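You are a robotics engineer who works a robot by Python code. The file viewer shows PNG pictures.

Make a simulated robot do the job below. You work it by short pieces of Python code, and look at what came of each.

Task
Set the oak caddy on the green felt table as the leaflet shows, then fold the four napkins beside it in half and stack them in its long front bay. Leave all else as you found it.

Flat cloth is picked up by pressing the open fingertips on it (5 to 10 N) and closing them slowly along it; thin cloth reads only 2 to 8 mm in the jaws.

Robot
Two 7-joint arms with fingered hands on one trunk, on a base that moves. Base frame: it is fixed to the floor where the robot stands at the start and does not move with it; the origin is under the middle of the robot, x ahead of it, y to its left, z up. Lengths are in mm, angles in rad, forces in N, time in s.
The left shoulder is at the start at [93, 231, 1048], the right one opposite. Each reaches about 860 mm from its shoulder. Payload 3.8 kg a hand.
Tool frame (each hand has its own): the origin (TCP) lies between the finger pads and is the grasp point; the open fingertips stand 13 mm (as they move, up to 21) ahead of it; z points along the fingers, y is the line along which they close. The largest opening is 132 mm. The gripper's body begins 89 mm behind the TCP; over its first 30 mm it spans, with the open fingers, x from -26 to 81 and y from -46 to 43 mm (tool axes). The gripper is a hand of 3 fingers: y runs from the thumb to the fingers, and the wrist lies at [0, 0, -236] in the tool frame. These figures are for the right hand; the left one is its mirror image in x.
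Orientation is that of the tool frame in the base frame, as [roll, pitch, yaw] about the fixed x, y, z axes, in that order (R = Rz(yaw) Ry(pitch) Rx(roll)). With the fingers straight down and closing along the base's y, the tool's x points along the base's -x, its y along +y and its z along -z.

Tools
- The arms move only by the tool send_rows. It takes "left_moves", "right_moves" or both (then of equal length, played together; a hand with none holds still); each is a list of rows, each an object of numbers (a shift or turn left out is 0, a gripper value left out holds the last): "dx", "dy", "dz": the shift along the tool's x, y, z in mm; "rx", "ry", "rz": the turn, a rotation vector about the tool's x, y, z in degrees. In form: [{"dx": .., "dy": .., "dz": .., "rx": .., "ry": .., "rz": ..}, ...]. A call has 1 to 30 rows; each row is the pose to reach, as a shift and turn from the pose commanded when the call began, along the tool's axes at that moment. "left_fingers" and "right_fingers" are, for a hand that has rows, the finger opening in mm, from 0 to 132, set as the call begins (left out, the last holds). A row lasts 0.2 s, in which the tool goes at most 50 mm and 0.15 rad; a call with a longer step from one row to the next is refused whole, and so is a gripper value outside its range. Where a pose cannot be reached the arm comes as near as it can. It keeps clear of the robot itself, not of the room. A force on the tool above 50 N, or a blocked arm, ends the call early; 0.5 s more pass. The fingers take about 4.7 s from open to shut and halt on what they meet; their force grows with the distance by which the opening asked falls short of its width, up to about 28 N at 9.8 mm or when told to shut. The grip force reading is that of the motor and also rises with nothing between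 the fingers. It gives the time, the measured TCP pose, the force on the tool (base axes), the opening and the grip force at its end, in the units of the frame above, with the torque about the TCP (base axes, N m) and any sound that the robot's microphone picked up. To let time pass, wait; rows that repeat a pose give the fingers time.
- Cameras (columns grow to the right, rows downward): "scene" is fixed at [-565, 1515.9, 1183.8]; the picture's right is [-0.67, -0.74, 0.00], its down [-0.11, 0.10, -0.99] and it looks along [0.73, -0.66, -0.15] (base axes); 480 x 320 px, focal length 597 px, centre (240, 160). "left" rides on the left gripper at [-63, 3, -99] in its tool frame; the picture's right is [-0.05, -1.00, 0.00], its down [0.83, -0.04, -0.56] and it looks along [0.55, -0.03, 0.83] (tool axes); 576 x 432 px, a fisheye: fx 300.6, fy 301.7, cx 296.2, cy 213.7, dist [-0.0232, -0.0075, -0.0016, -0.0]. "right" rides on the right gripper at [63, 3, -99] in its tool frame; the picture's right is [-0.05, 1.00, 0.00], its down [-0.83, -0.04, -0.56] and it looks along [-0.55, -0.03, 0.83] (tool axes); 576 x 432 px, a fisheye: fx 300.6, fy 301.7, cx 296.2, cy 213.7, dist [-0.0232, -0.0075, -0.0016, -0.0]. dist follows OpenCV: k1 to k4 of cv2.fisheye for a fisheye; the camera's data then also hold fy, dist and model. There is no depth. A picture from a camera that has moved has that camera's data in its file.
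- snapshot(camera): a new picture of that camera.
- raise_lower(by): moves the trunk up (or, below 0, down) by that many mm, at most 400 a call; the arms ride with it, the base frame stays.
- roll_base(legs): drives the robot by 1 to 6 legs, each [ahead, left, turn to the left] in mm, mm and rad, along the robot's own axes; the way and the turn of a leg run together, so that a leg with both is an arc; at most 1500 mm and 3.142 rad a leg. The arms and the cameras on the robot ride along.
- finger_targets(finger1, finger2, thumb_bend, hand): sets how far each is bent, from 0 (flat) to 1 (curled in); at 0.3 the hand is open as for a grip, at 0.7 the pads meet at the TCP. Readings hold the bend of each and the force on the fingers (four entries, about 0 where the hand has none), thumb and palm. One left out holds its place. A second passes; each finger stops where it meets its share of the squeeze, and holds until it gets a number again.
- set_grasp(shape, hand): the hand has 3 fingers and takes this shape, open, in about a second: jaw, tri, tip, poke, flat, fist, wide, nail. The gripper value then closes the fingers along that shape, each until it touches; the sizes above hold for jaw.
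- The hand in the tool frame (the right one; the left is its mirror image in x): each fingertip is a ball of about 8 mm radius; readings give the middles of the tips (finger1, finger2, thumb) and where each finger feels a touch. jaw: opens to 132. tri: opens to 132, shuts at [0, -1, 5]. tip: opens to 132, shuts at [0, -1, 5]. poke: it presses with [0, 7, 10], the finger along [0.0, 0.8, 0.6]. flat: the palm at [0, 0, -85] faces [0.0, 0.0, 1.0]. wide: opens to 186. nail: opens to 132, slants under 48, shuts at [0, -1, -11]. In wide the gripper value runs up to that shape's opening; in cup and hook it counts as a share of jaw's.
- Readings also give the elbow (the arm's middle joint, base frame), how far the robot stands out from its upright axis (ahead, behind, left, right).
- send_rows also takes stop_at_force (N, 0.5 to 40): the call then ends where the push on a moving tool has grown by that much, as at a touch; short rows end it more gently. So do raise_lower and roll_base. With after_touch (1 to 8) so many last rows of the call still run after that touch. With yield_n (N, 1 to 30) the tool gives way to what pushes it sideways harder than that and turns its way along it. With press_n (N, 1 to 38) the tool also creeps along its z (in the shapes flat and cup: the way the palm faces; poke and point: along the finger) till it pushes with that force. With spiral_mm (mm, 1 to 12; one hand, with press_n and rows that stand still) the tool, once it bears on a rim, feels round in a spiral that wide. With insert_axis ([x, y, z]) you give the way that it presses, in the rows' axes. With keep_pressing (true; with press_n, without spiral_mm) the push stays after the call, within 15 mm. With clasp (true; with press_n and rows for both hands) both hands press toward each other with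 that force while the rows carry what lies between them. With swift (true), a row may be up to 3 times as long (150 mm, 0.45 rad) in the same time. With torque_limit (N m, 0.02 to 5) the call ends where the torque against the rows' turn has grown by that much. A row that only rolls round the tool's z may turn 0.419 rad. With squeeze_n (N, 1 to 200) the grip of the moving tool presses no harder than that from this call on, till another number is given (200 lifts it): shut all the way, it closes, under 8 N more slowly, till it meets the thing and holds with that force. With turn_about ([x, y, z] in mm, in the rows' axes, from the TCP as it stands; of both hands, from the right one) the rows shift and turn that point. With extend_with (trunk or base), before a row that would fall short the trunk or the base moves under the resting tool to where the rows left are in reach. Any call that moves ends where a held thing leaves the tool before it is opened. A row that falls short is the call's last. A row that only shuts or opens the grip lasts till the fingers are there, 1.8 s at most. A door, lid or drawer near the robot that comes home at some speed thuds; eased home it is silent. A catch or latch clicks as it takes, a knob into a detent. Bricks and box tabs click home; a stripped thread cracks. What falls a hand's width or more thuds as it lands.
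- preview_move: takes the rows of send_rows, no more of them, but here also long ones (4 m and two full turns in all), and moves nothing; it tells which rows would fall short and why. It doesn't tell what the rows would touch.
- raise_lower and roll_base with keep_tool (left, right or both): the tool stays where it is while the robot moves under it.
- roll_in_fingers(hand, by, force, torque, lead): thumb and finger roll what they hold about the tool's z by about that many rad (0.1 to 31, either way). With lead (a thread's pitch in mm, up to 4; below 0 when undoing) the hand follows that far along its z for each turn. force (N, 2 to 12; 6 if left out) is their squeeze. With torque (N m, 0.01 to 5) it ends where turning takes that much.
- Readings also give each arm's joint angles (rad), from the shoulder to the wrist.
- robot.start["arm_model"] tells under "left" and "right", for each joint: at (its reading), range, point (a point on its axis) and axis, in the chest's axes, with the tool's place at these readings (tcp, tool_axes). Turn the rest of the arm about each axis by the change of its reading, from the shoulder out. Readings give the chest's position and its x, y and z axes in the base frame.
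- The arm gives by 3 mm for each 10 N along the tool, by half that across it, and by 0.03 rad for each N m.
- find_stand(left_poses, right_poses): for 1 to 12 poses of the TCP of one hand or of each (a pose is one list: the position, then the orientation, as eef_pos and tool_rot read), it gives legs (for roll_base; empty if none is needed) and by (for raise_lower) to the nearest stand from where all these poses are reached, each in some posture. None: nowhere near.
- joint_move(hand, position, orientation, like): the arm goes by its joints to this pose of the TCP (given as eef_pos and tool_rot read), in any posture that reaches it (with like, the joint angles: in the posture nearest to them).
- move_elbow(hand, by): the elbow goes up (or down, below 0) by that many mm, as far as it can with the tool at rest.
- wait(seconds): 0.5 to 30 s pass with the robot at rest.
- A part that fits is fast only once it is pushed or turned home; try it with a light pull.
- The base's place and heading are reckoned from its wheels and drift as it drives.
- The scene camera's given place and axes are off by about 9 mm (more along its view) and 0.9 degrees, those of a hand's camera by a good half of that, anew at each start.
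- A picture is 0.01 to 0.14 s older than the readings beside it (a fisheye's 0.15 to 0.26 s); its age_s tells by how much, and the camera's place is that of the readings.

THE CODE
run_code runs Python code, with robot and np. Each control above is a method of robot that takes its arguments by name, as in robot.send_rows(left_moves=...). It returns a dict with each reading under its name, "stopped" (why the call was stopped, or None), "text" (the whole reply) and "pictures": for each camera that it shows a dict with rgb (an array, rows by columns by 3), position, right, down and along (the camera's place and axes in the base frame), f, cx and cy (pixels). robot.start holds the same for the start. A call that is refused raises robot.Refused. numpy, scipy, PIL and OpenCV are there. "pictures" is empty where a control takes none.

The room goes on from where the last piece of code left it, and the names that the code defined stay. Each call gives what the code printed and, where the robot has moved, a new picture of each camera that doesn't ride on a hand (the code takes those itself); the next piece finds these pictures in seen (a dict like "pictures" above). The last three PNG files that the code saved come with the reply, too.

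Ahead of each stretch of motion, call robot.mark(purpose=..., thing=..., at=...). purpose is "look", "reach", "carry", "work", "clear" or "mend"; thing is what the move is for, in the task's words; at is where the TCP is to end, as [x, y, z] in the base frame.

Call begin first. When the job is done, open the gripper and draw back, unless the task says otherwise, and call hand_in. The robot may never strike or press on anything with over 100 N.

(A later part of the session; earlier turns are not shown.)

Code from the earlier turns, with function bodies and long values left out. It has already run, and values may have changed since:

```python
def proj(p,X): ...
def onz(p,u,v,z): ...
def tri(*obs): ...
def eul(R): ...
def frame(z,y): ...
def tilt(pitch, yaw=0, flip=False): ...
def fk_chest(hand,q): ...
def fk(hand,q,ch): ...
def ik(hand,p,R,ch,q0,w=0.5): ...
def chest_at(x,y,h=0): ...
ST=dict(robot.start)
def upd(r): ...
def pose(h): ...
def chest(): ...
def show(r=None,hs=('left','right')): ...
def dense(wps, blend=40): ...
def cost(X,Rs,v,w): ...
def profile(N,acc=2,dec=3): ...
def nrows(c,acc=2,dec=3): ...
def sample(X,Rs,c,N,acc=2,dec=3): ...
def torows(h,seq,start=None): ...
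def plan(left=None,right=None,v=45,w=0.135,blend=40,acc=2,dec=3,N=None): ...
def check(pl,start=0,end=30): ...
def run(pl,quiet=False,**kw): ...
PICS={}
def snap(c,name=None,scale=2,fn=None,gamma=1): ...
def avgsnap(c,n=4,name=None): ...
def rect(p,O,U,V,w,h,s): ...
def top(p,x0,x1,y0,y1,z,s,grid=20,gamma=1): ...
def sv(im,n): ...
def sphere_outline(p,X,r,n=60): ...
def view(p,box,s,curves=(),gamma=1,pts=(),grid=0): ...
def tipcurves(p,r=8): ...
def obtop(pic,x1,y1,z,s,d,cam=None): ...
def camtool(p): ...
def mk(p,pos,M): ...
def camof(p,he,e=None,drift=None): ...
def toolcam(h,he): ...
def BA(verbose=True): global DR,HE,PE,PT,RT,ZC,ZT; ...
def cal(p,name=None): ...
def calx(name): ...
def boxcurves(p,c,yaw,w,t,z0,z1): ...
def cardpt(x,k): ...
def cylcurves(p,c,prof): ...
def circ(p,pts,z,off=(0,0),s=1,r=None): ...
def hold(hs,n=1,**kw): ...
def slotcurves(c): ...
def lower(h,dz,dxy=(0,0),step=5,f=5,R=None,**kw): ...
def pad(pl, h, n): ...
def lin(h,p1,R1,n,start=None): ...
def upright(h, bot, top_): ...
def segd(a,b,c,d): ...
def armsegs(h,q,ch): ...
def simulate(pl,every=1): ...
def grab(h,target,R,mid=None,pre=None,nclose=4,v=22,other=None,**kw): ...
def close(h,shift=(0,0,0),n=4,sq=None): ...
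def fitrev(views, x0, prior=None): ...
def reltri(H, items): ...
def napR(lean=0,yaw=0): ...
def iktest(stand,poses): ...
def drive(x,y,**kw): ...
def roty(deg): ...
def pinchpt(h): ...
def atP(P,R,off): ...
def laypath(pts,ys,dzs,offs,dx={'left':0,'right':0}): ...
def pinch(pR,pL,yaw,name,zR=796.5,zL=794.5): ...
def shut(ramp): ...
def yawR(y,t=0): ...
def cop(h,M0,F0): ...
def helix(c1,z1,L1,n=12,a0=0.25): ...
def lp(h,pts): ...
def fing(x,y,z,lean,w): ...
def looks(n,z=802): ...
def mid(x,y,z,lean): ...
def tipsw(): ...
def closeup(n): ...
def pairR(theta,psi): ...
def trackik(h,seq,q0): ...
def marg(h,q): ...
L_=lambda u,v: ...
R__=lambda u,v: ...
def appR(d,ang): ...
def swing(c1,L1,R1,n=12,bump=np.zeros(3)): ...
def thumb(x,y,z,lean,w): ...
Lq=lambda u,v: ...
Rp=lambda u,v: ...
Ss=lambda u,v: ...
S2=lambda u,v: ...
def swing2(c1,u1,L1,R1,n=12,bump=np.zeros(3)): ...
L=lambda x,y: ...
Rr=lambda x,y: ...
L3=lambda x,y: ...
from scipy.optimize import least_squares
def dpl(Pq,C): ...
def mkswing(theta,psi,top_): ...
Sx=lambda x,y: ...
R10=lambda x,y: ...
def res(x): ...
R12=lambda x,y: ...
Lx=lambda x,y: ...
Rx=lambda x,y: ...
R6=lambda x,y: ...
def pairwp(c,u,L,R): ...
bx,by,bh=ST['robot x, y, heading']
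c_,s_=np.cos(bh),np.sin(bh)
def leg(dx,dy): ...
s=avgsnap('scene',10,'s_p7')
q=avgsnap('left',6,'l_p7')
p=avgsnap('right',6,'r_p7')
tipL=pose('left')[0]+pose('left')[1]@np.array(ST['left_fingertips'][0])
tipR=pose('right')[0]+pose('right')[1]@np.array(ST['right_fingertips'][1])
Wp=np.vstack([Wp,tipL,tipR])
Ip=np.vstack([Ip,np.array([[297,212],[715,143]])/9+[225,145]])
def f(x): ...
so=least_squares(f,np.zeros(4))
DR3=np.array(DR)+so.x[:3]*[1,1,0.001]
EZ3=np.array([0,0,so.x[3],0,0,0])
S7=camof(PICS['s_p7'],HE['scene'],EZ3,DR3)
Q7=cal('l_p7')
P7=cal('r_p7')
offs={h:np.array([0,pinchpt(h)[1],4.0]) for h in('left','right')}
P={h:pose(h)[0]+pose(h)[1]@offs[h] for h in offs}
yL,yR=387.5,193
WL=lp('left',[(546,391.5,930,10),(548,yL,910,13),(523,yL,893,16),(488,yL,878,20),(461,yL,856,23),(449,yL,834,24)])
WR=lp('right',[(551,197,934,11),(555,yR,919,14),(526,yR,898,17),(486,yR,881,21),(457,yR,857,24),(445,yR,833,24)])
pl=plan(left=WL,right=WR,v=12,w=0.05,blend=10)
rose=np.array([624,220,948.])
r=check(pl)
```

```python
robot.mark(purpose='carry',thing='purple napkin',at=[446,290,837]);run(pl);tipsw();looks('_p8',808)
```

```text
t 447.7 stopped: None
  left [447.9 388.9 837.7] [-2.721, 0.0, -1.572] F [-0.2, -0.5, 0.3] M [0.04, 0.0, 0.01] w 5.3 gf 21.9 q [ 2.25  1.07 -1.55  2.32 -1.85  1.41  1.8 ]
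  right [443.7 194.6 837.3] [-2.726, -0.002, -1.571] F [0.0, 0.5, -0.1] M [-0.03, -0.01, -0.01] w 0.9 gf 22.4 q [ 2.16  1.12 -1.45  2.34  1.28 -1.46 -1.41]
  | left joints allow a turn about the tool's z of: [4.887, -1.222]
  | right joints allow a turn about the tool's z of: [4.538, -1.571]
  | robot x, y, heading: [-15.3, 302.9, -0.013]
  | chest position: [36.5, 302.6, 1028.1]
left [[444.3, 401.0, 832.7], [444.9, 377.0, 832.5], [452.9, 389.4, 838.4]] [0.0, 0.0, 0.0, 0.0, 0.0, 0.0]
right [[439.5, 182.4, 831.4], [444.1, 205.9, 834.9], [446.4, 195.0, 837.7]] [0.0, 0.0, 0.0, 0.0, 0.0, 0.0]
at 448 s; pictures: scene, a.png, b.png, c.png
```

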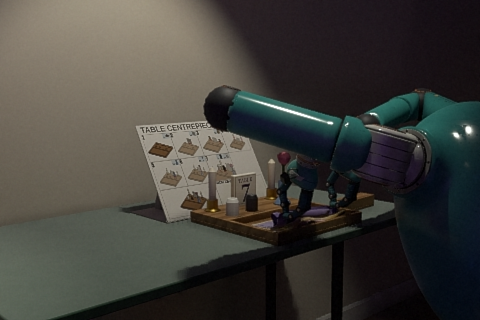

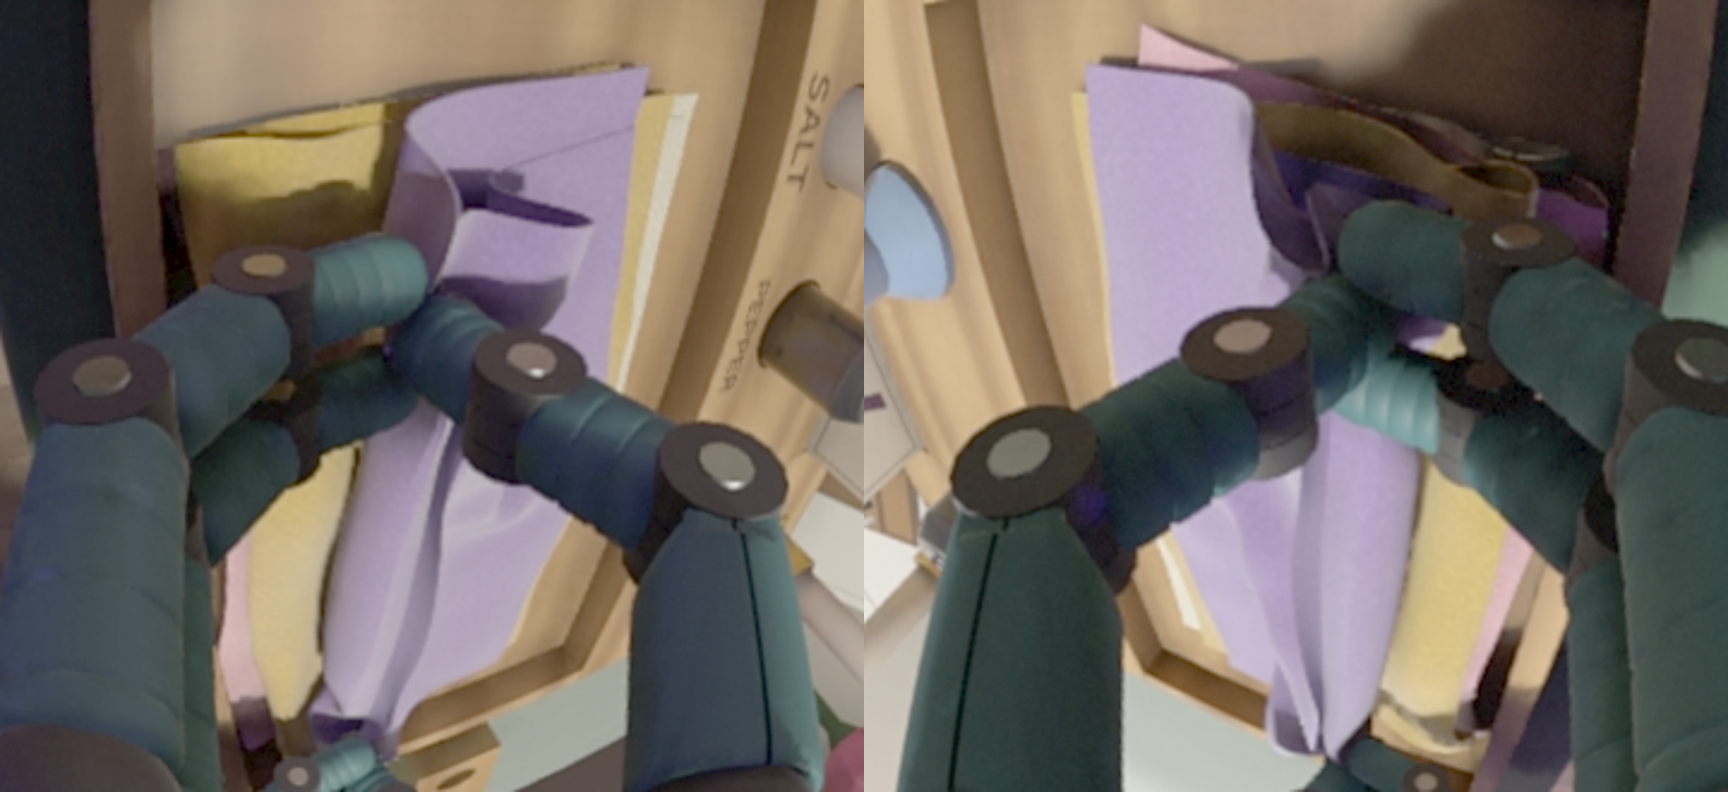

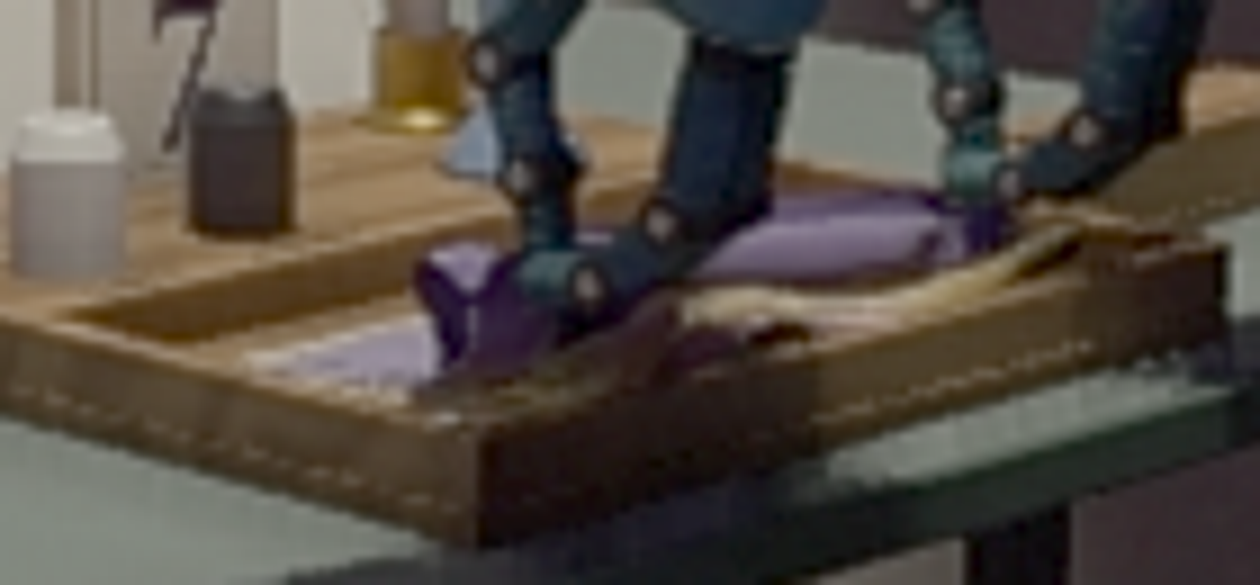

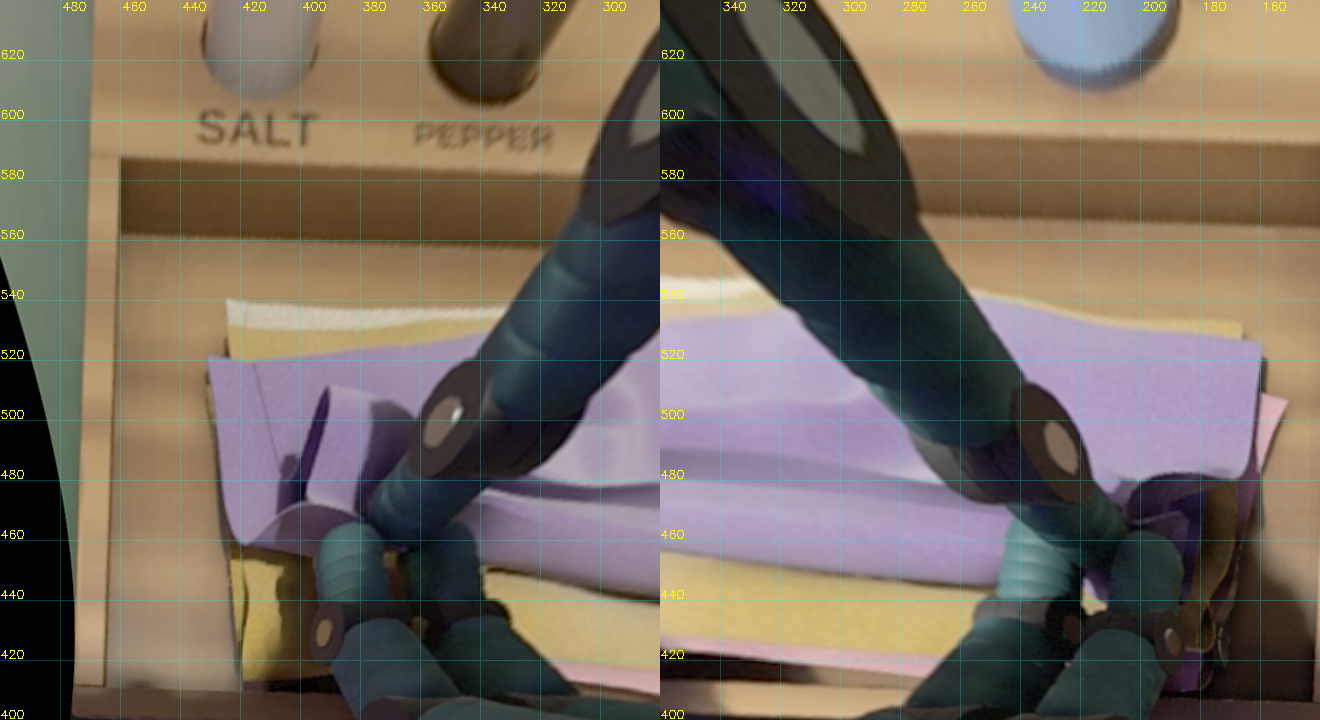

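```python
WL=lp('left',[(437,388,837,24),(426,387.5,837,24)]);WR=lp('right',[(441,194.5,835,24),(437,194.5,836,24)])
pl=plan(left=WL,right=WR,v=6,w=0.05,blend=5);simulate(pl,30);r=check(pl)
if 'every row is in reach' in r['text']:
    robot.mark(purpose='carry',thing='purple napkin',at=[430,291,840]);run(pl);tipsw();looks('_p9',808)
```

```text
0 gap 194  l [446. 389. 838.] e0 elb[ 364.  680. 1121.] q[ 2.3  1.1 -1.6  2.3 -1.8  1.4  1.8] r [443. 195. 838.] e0 elb[ 349. -100. 1101.] q[ 2.2  1.1 -1.5  2.3  1.3 -1.5 -1.4]
6 gap 193  l [424. 388. 841.] e0 elb[ 364.  677. 1125.] q[ 2.3  1.1 -1.5  2.4 -1.8  1.4  1.9] r [436. 194. 840.] e0 elb[ 348. -101. 1102.] q[ 2.2  1.1 -1.4  2.4  1.3 -1.5 -1.4]
rows 7 preview: every row is in reach
left fingertips at the last pose, as now bent (base frame): [[420.0, 399.0, 836.0], [421.0, 375.0, 836.0], [429.0, 387.0, 842.0]]
right fingertips at the last pose, as now bent (base frame): [[432.0, 182.0, 833.0], [436.0, 206.0, 837.0], [438.0, 194.0, 839.0]]
t 449.6 stopped: None
  left [424.3 386.9 840.6] [-2.721, 0.0, -1.572] F [0.0, -0.1, 0.2] M [0.01, 0.0, 0.0] w 5.3 gf 21.9 q [ 2.29  1.06 -1.56  2.39 -1.83  1.42  1.88]
  right [435.  193.7 839.1] [-2.725, -0.002, -1.571] F [0.0, 0.0, -0.1] M [0.02, -0.01, 0.01] w 0.9 gf 22.3 q [ 2.18  1.12 -1.47  2.37  1.28 -1.46 -1.38]
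  | left joints allow a turn about the tool's z of: [5.061, -1.222]
  | right joints allow a turn about the tool's z of: [4.538, -1.571]
  | robot x, y, heading: [-15.3, 302.9, -0.013]
  | chest position: [36.5, 302.5, 1028.4]
left [[420.7, 399.0, 835.6], [421.3, 375.0, 835.4], [429.3, 387.4, 841.3]] [0.1, 0.1, 0.1, 0.1, 0.1, 0.0]
right [[430.8, 181.5, 833.2], [435.4, 205.0, 836.7], [437.7, 194.1, 839.5]] [0.1, 0.1, 0.0, 0.0, 0.0, 0.1]
at 450 s; pictures: scene, a.png, b.png, c.png
```

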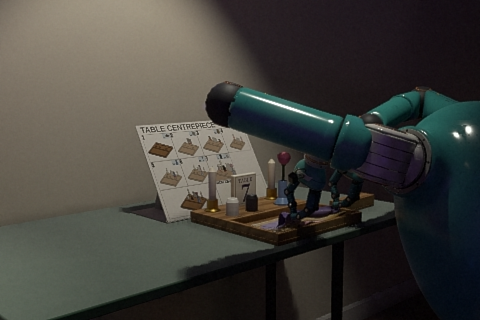

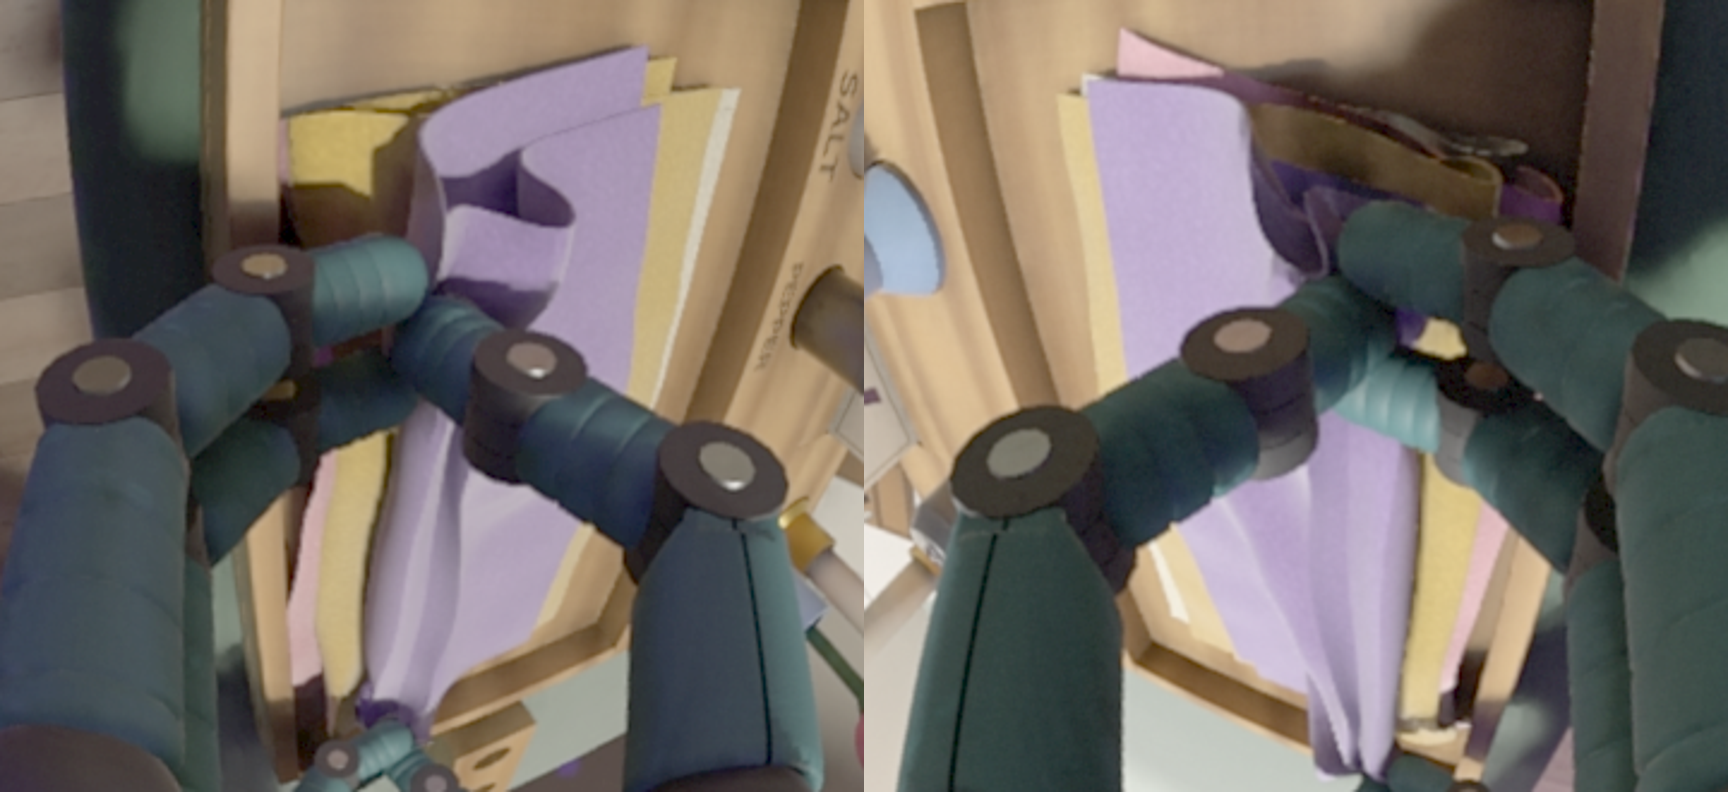

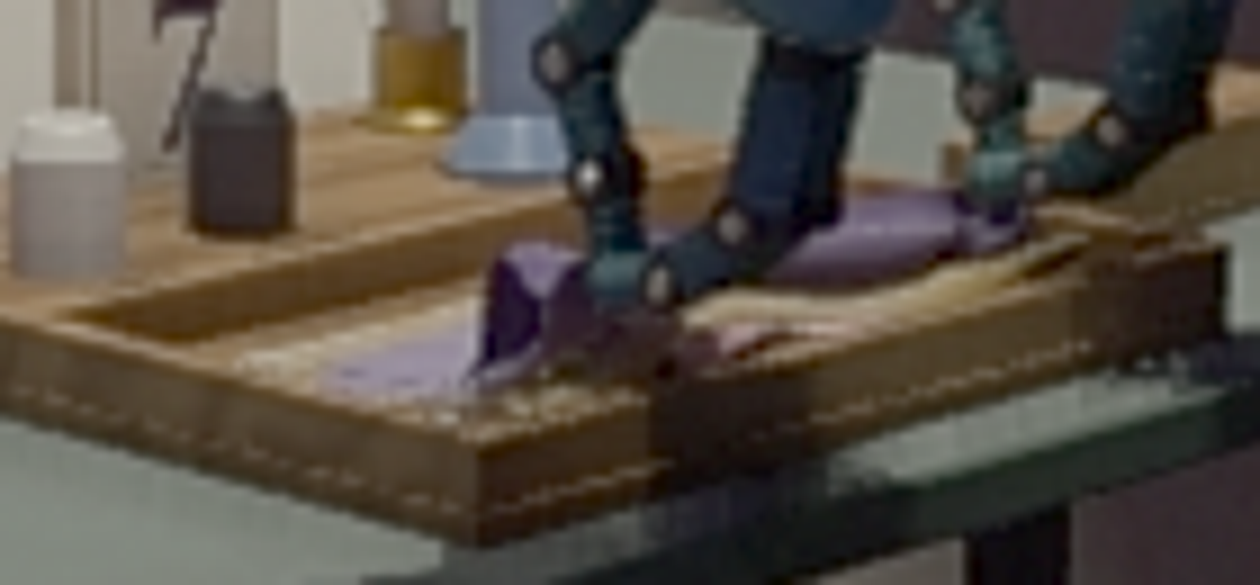

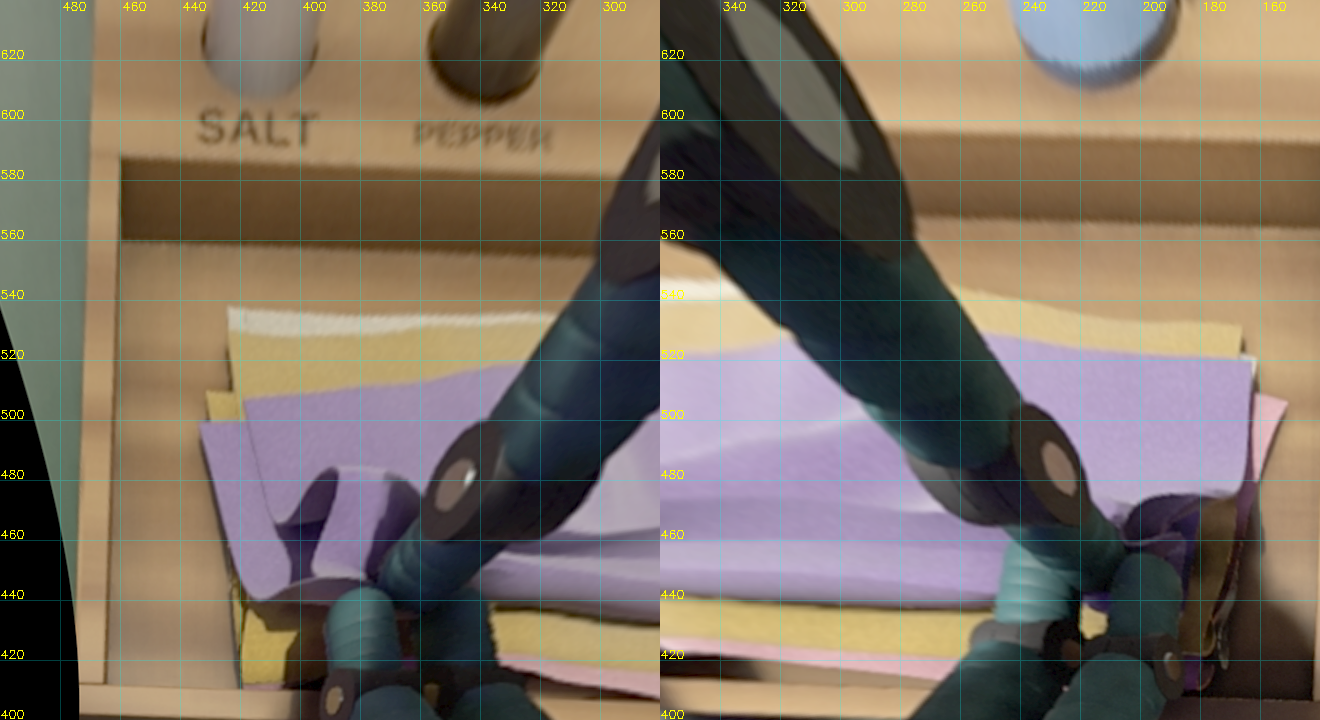

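```python
yL,yR=387,193
WL=lp('left',[(452,yL,876,20),(500,yL,917,15),(540,yL,932,12)])
WR=lp('right',[(460,yR,878,20),(506,yR,922,16),(547,yR,938,13)])
pl=plan(left=WL,right=WR,v=15,w=0.05,blend=20);r=check(pl)
if 'every row is in reach' in r['text']:
    robot.mark(purpose='mend',thing='purple napkin',at=[543,290,939]);run(pl);print(ST['left_fingertips'],ST['right_fingertips'])
    s=avgsnap('scene',10,'s_p10');q=avgsnap('left',6,'l_p10');p=avgsnap('right',6,'r_p10')
    sv(view(s,(225,145,365,250),9,gamma=0.55),'a.png');sv(np.hstack([view(q,(180,40,420,420),3,gamma=0.55),view(p,(170,40,410,420),3,gamma=0.55)]),'b.png')
    sv(np.hstack([top(cal(q),380,680,260,520,812.3,2.6,grid=20,gamma=0.6),top(cal(p),380,680,110,370,812.3,2.6,grid=20,gamma=0.6)]),'c.png')
```

```text
rows 13 preview: every row is in reach
left fingertips at the last pose, as now bent (base frame): [[534.0, 399.0, 931.0], [535.0, 375.0, 932.0], [544.0, 387.0, 936.0]]
right fingertips at the last pose, as now bent (base frame): [[542.0, 181.0, 937.0], [546.0, 205.0, 940.0], [549.0, 193.0, 942.0]]
t 452.8 stopped: None
  left [539.4 387.7 936. ] [-2.936, -0.002, -1.565] F [-0.6, -0.5, 0.3] M [0.05, -0.09, 0.0] w 5.3 gf 21.5 q [ 2.36  1.02 -1.45  1.72 -1.41  1.52  1.23]
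  right [546.3 192.7 943.1] [-2.909, 0.0, -1.573] F [0.0, 0.5, -0.1] M [-0.04, -0.02, 0.0] w 0.9 gf 21.8 q [ 2.31  1.04 -1.36  1.72  1.68 -1.56 -1.96]
  | left joints allow a turn about the tool's z of: [4.189, -1.745]
  | right joints allow a turn about the tool's z of: [4.887, -1.047]
  | robot x, y, heading: [-15.3, 302.9, -0.013]
  | chest position: [36.4, 302.6, 1028.6]
[[-12.1, 5.3, 3.1], [11.9, 4.8, 3.5], [-0.5, -4.9, 1.4]] [[12.2, 6.2, 3.7], [-11.3, 0.6, 2.3], [-0.4, -2.6, 0.7]]
at 453 s; pictures: scene, a.png, b.png, c.png
```

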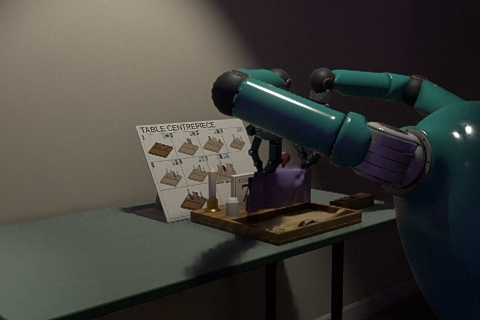

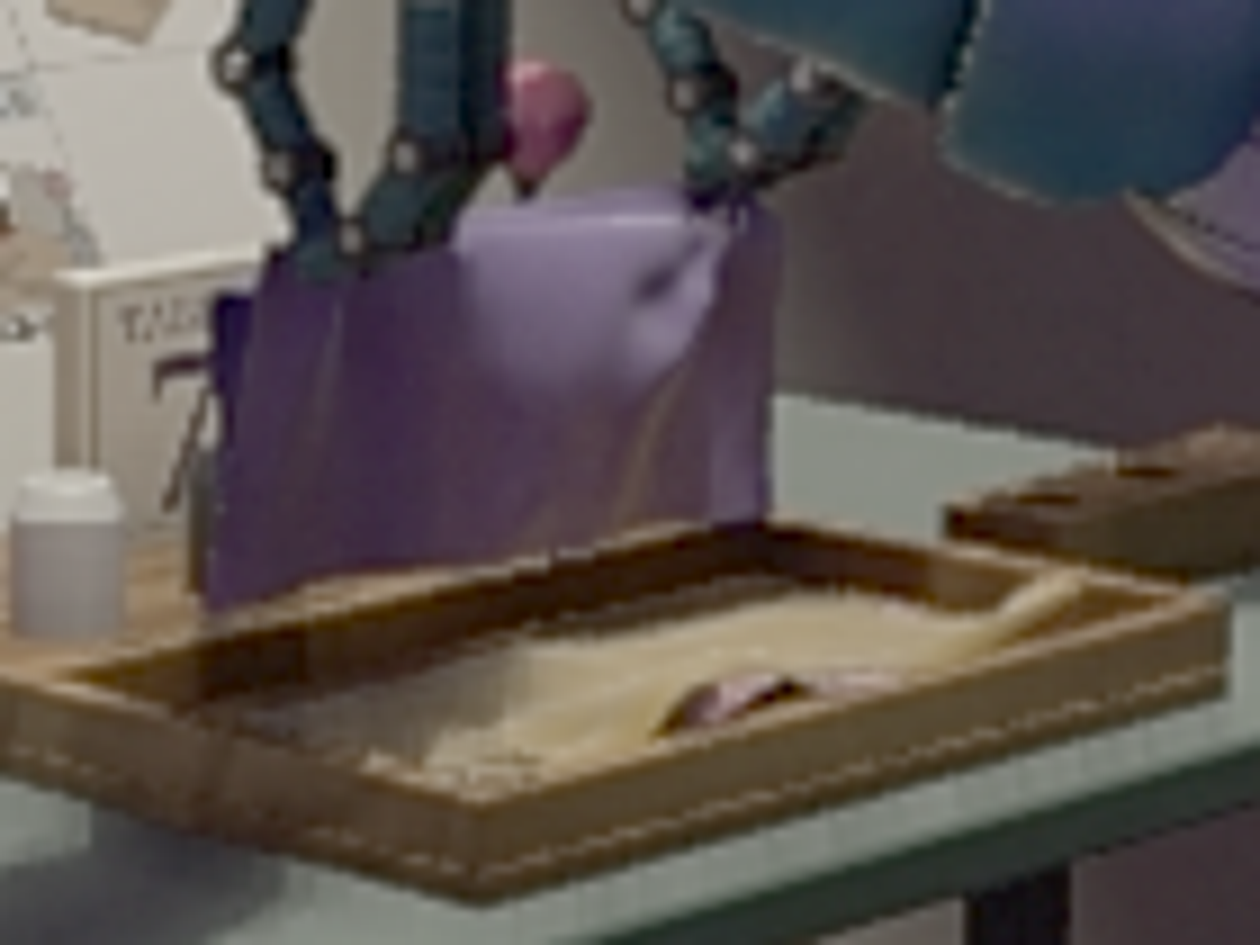

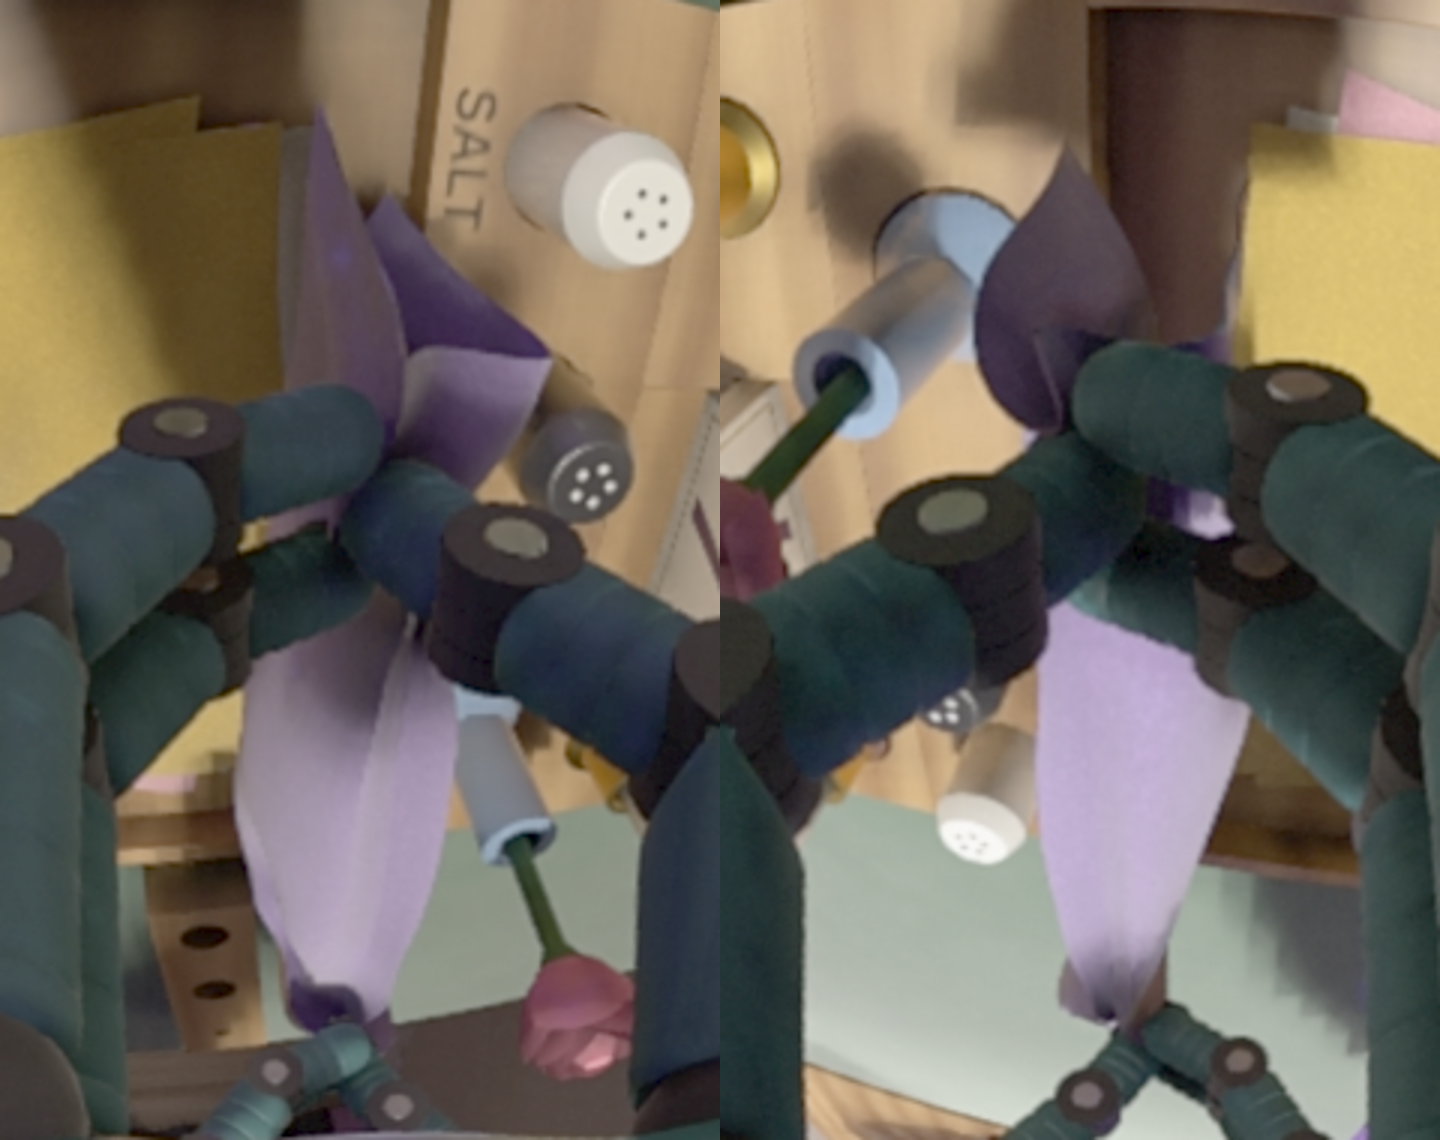

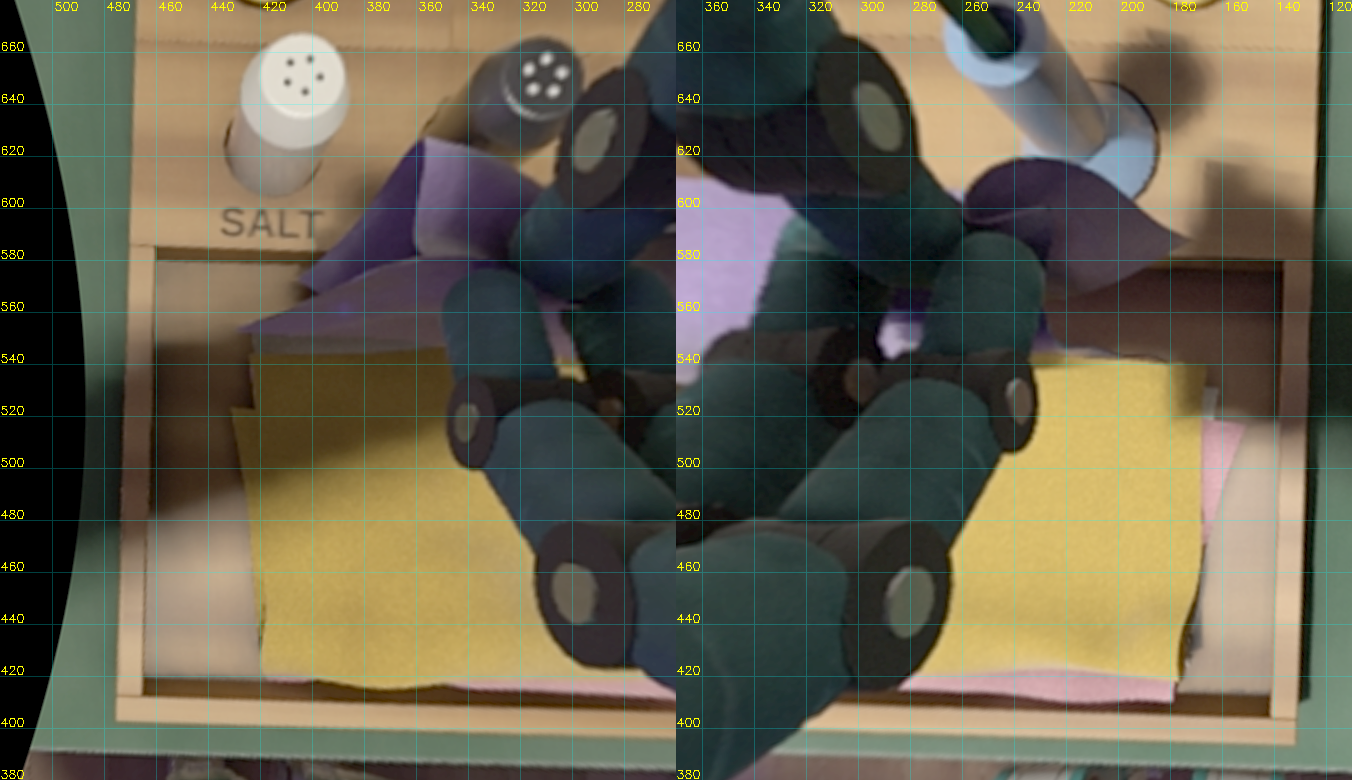

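```python
WL=lp('left',[(546,yL,911,13),(530,yL,895,16),(502,yL,875,21),(478,yL,851,26),(464,yL,828,28)])
WR=lp('right',[(552,yR,918,14),(532,yR,899,17),(500,yR,877,21),(473,yR,852,26),(457,yR,828,28)])
pl=plan(left=WL,right=WR,v=11,w=0.05,blend=10)
print([round(np.linalg.norm(b[0]+b[1]@np.array([0,-47,-42])-rose)) for b in pl['right'][:8]])
r=check(pl)
if 'every row is in reach' in r['text']:
    robot.mark(purpose='carry',thing='purple napkin',at=[459,290,832]);run(pl);tipsw();looks('_p11',808)
```

```text
[66, 60, 55, 57, 63, 70, 79, 88]
rows 17 preview: every row is in reach
left fingertips at the last pose, as now bent (base frame): [[458.0, 399.0, 826.0], [459.0, 375.0, 826.0], [467.0, 387.0, 833.0]]
right fingertips at the last pose, as now bent (base frame): [[452.0, 181.0, 825.0], [456.0, 205.0, 829.0], [458.0, 193.0, 831.0]]
t 457.0 stopped: None
  left [462.4 386.6 831.2] [-2.651, 0.001, -1.578] F [-0.5, -0.1, 0.7] M [0.0, -0.01, 0.0] w 5.3 gf 22.5 q [ 2.24  1.06 -1.58  2.32 -1.96  1.41  1.83]
  right [455.4 193.7 831.7] [-2.662, 0.003, -1.567] F [-0.2, 0.4, 0.1] M [-0.03, -0.03, -0.01] w 0.9 gf 22.2 q [ 2.14  1.12 -1.48  2.36  1.18 -1.45 -1.39]
  | left joints allow a turn about the tool's z of: [5.061, -1.222]
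  | right joints allow a turn about the tool's z of: [4.712, -1.745]
  | robot x, y, heading: [-15.3, 302.9, -0.013]
  | chest position: [36.7, 302.5, 1027.5]
left [[459.3, 398.7, 826.0], [459.7, 374.7, 825.8], [467.4, 387.1, 832.3]] [0.0, 0.1, 0.0, 0.0, 0.1, 0.0]
right [[452.5, 181.8, 825.3], [455.9, 205.0, 829.4], [458.0, 194.1, 832.3]] [0.1, 0.0, 0.0, 0.0, 0.1, 0.0]
at 457 s; pictures: scene, a.png, b.png, c.png
```

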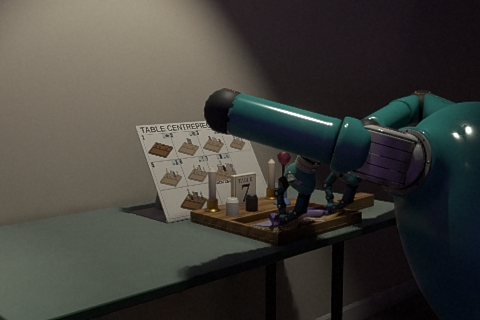

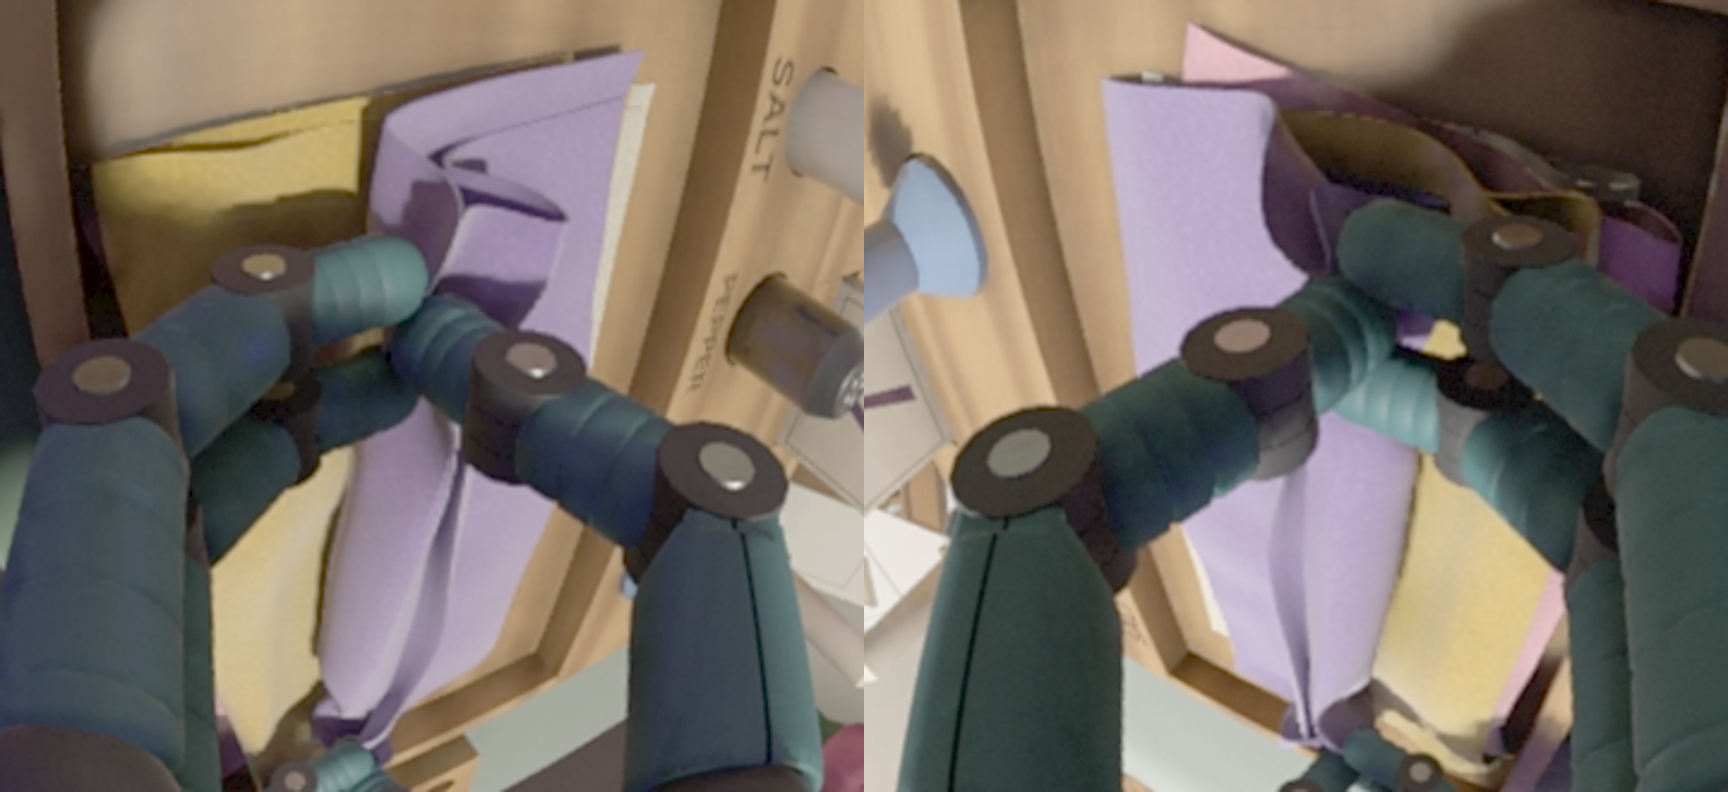

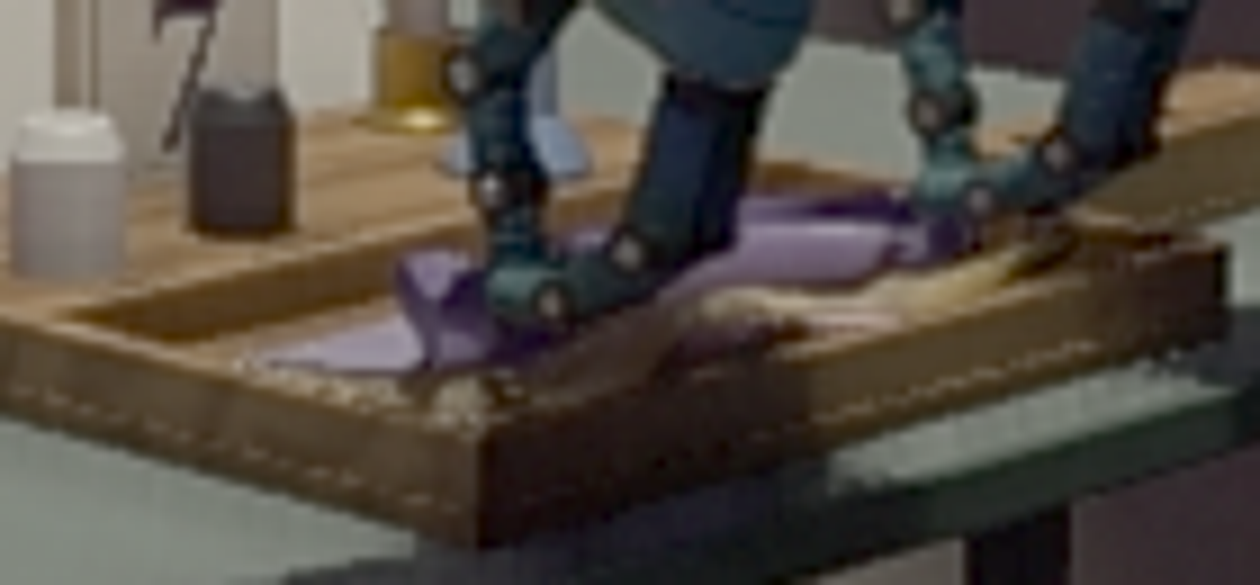

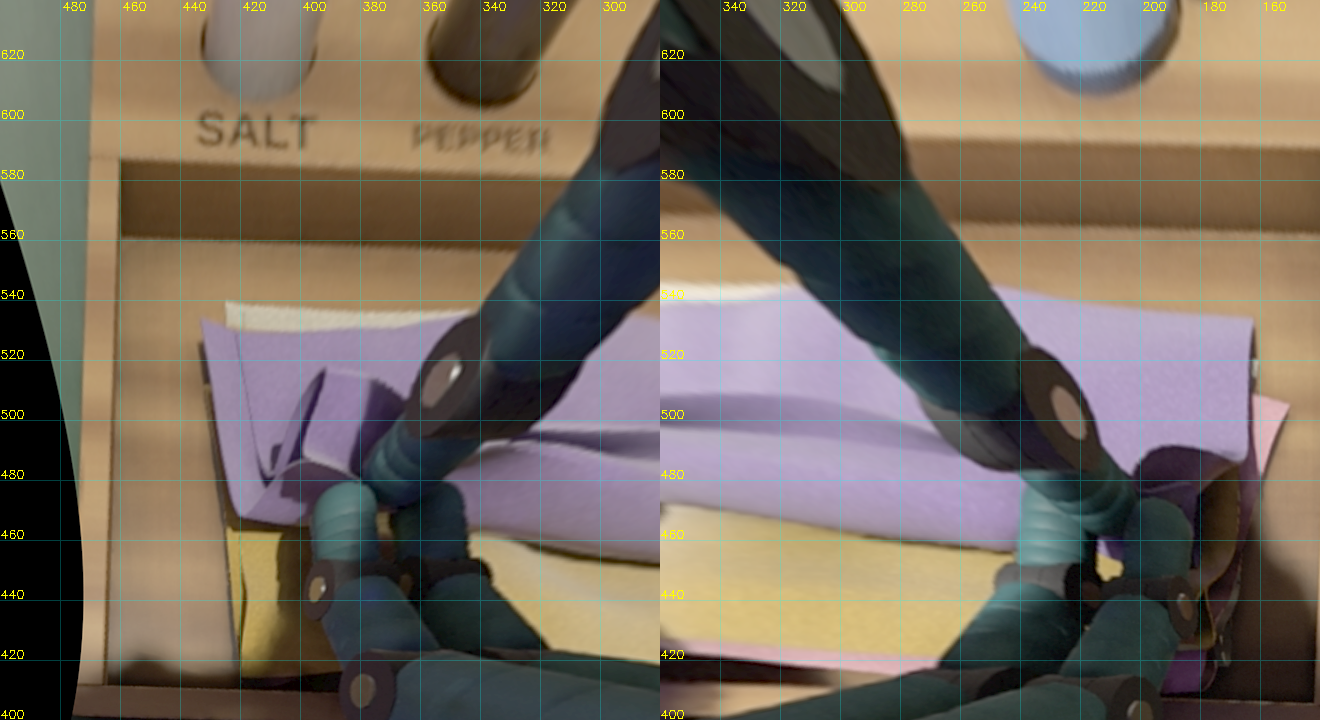

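```python
rel=[(466,834,28,5),(466,840,26,11),(470,849,22,17),(479,857,17,22),(490,861,12,28),(501,860,8,34),(508,855,5,40),(510,852,4,40)]
seq={'left':[thumb(x,388,z,l,w) for x,z,l,w in rel]}
print([s[0].round().tolist() for s in seq['left']]);r=check(seq)
if 'every row is in reach' in r['text']:
    robot.mark(purpose='work',thing='purple napkin',at=[482,388,855]);run(seq,left_fingers=40);tipsw();looks('_p12',808)
```

```text
[[455.0, 388.0, 833.0], [452.0, 388.0, 838.0], [453.0, 388.0, 847.0], [460.0, 388.0, 856.0], [468.0, 388.0, 861.0], [476.0, 388.0, 861.0], [480.0, 388.0, 857.0], [482.0, 388.0, 855.0]]
rows 8 preview: every row is in reach
left fingertips at the last pose, as now bent (base frame): [[476.0, 400.0, 851.0], [477.0, 376.0, 851.0], [487.0, 388.0, 854.0]]
t 459.1 stopped: None
  left [481.2 388.9 853.7] [-3.075, -0.005, -1.569] F [-1.0, -0.2, 0.3] M [0.02, -0.17, 0.01] w 40.7 gf 0.0 q [ 2.25  1.04 -1.5   1.9  -1.4   1.43  1.35]
  | left joints allow a turn about the tool's z of: [4.363, -1.571]
  | robot x, y, heading: [-15.3, 302.9, -0.013]
  | chest position: [36.7, 302.6, 1027.5]
left [[453.2, 400.7, 846.4], [452.9, 377.0, 847.0], [510.9, 388.3, 852.2]] [0.0, 0.0, 0.0, 0.1, 0.0, 0.0]
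right [[452.9, 181.8, 825.2], [456.2, 205.0, 829.3], [458.3, 194.1, 832.2]] [0.0, 0.1, 0.0, 0.0, 0.0, 0.1]
at 459 s; pictures: scene, a.png, b.png, c.png
```

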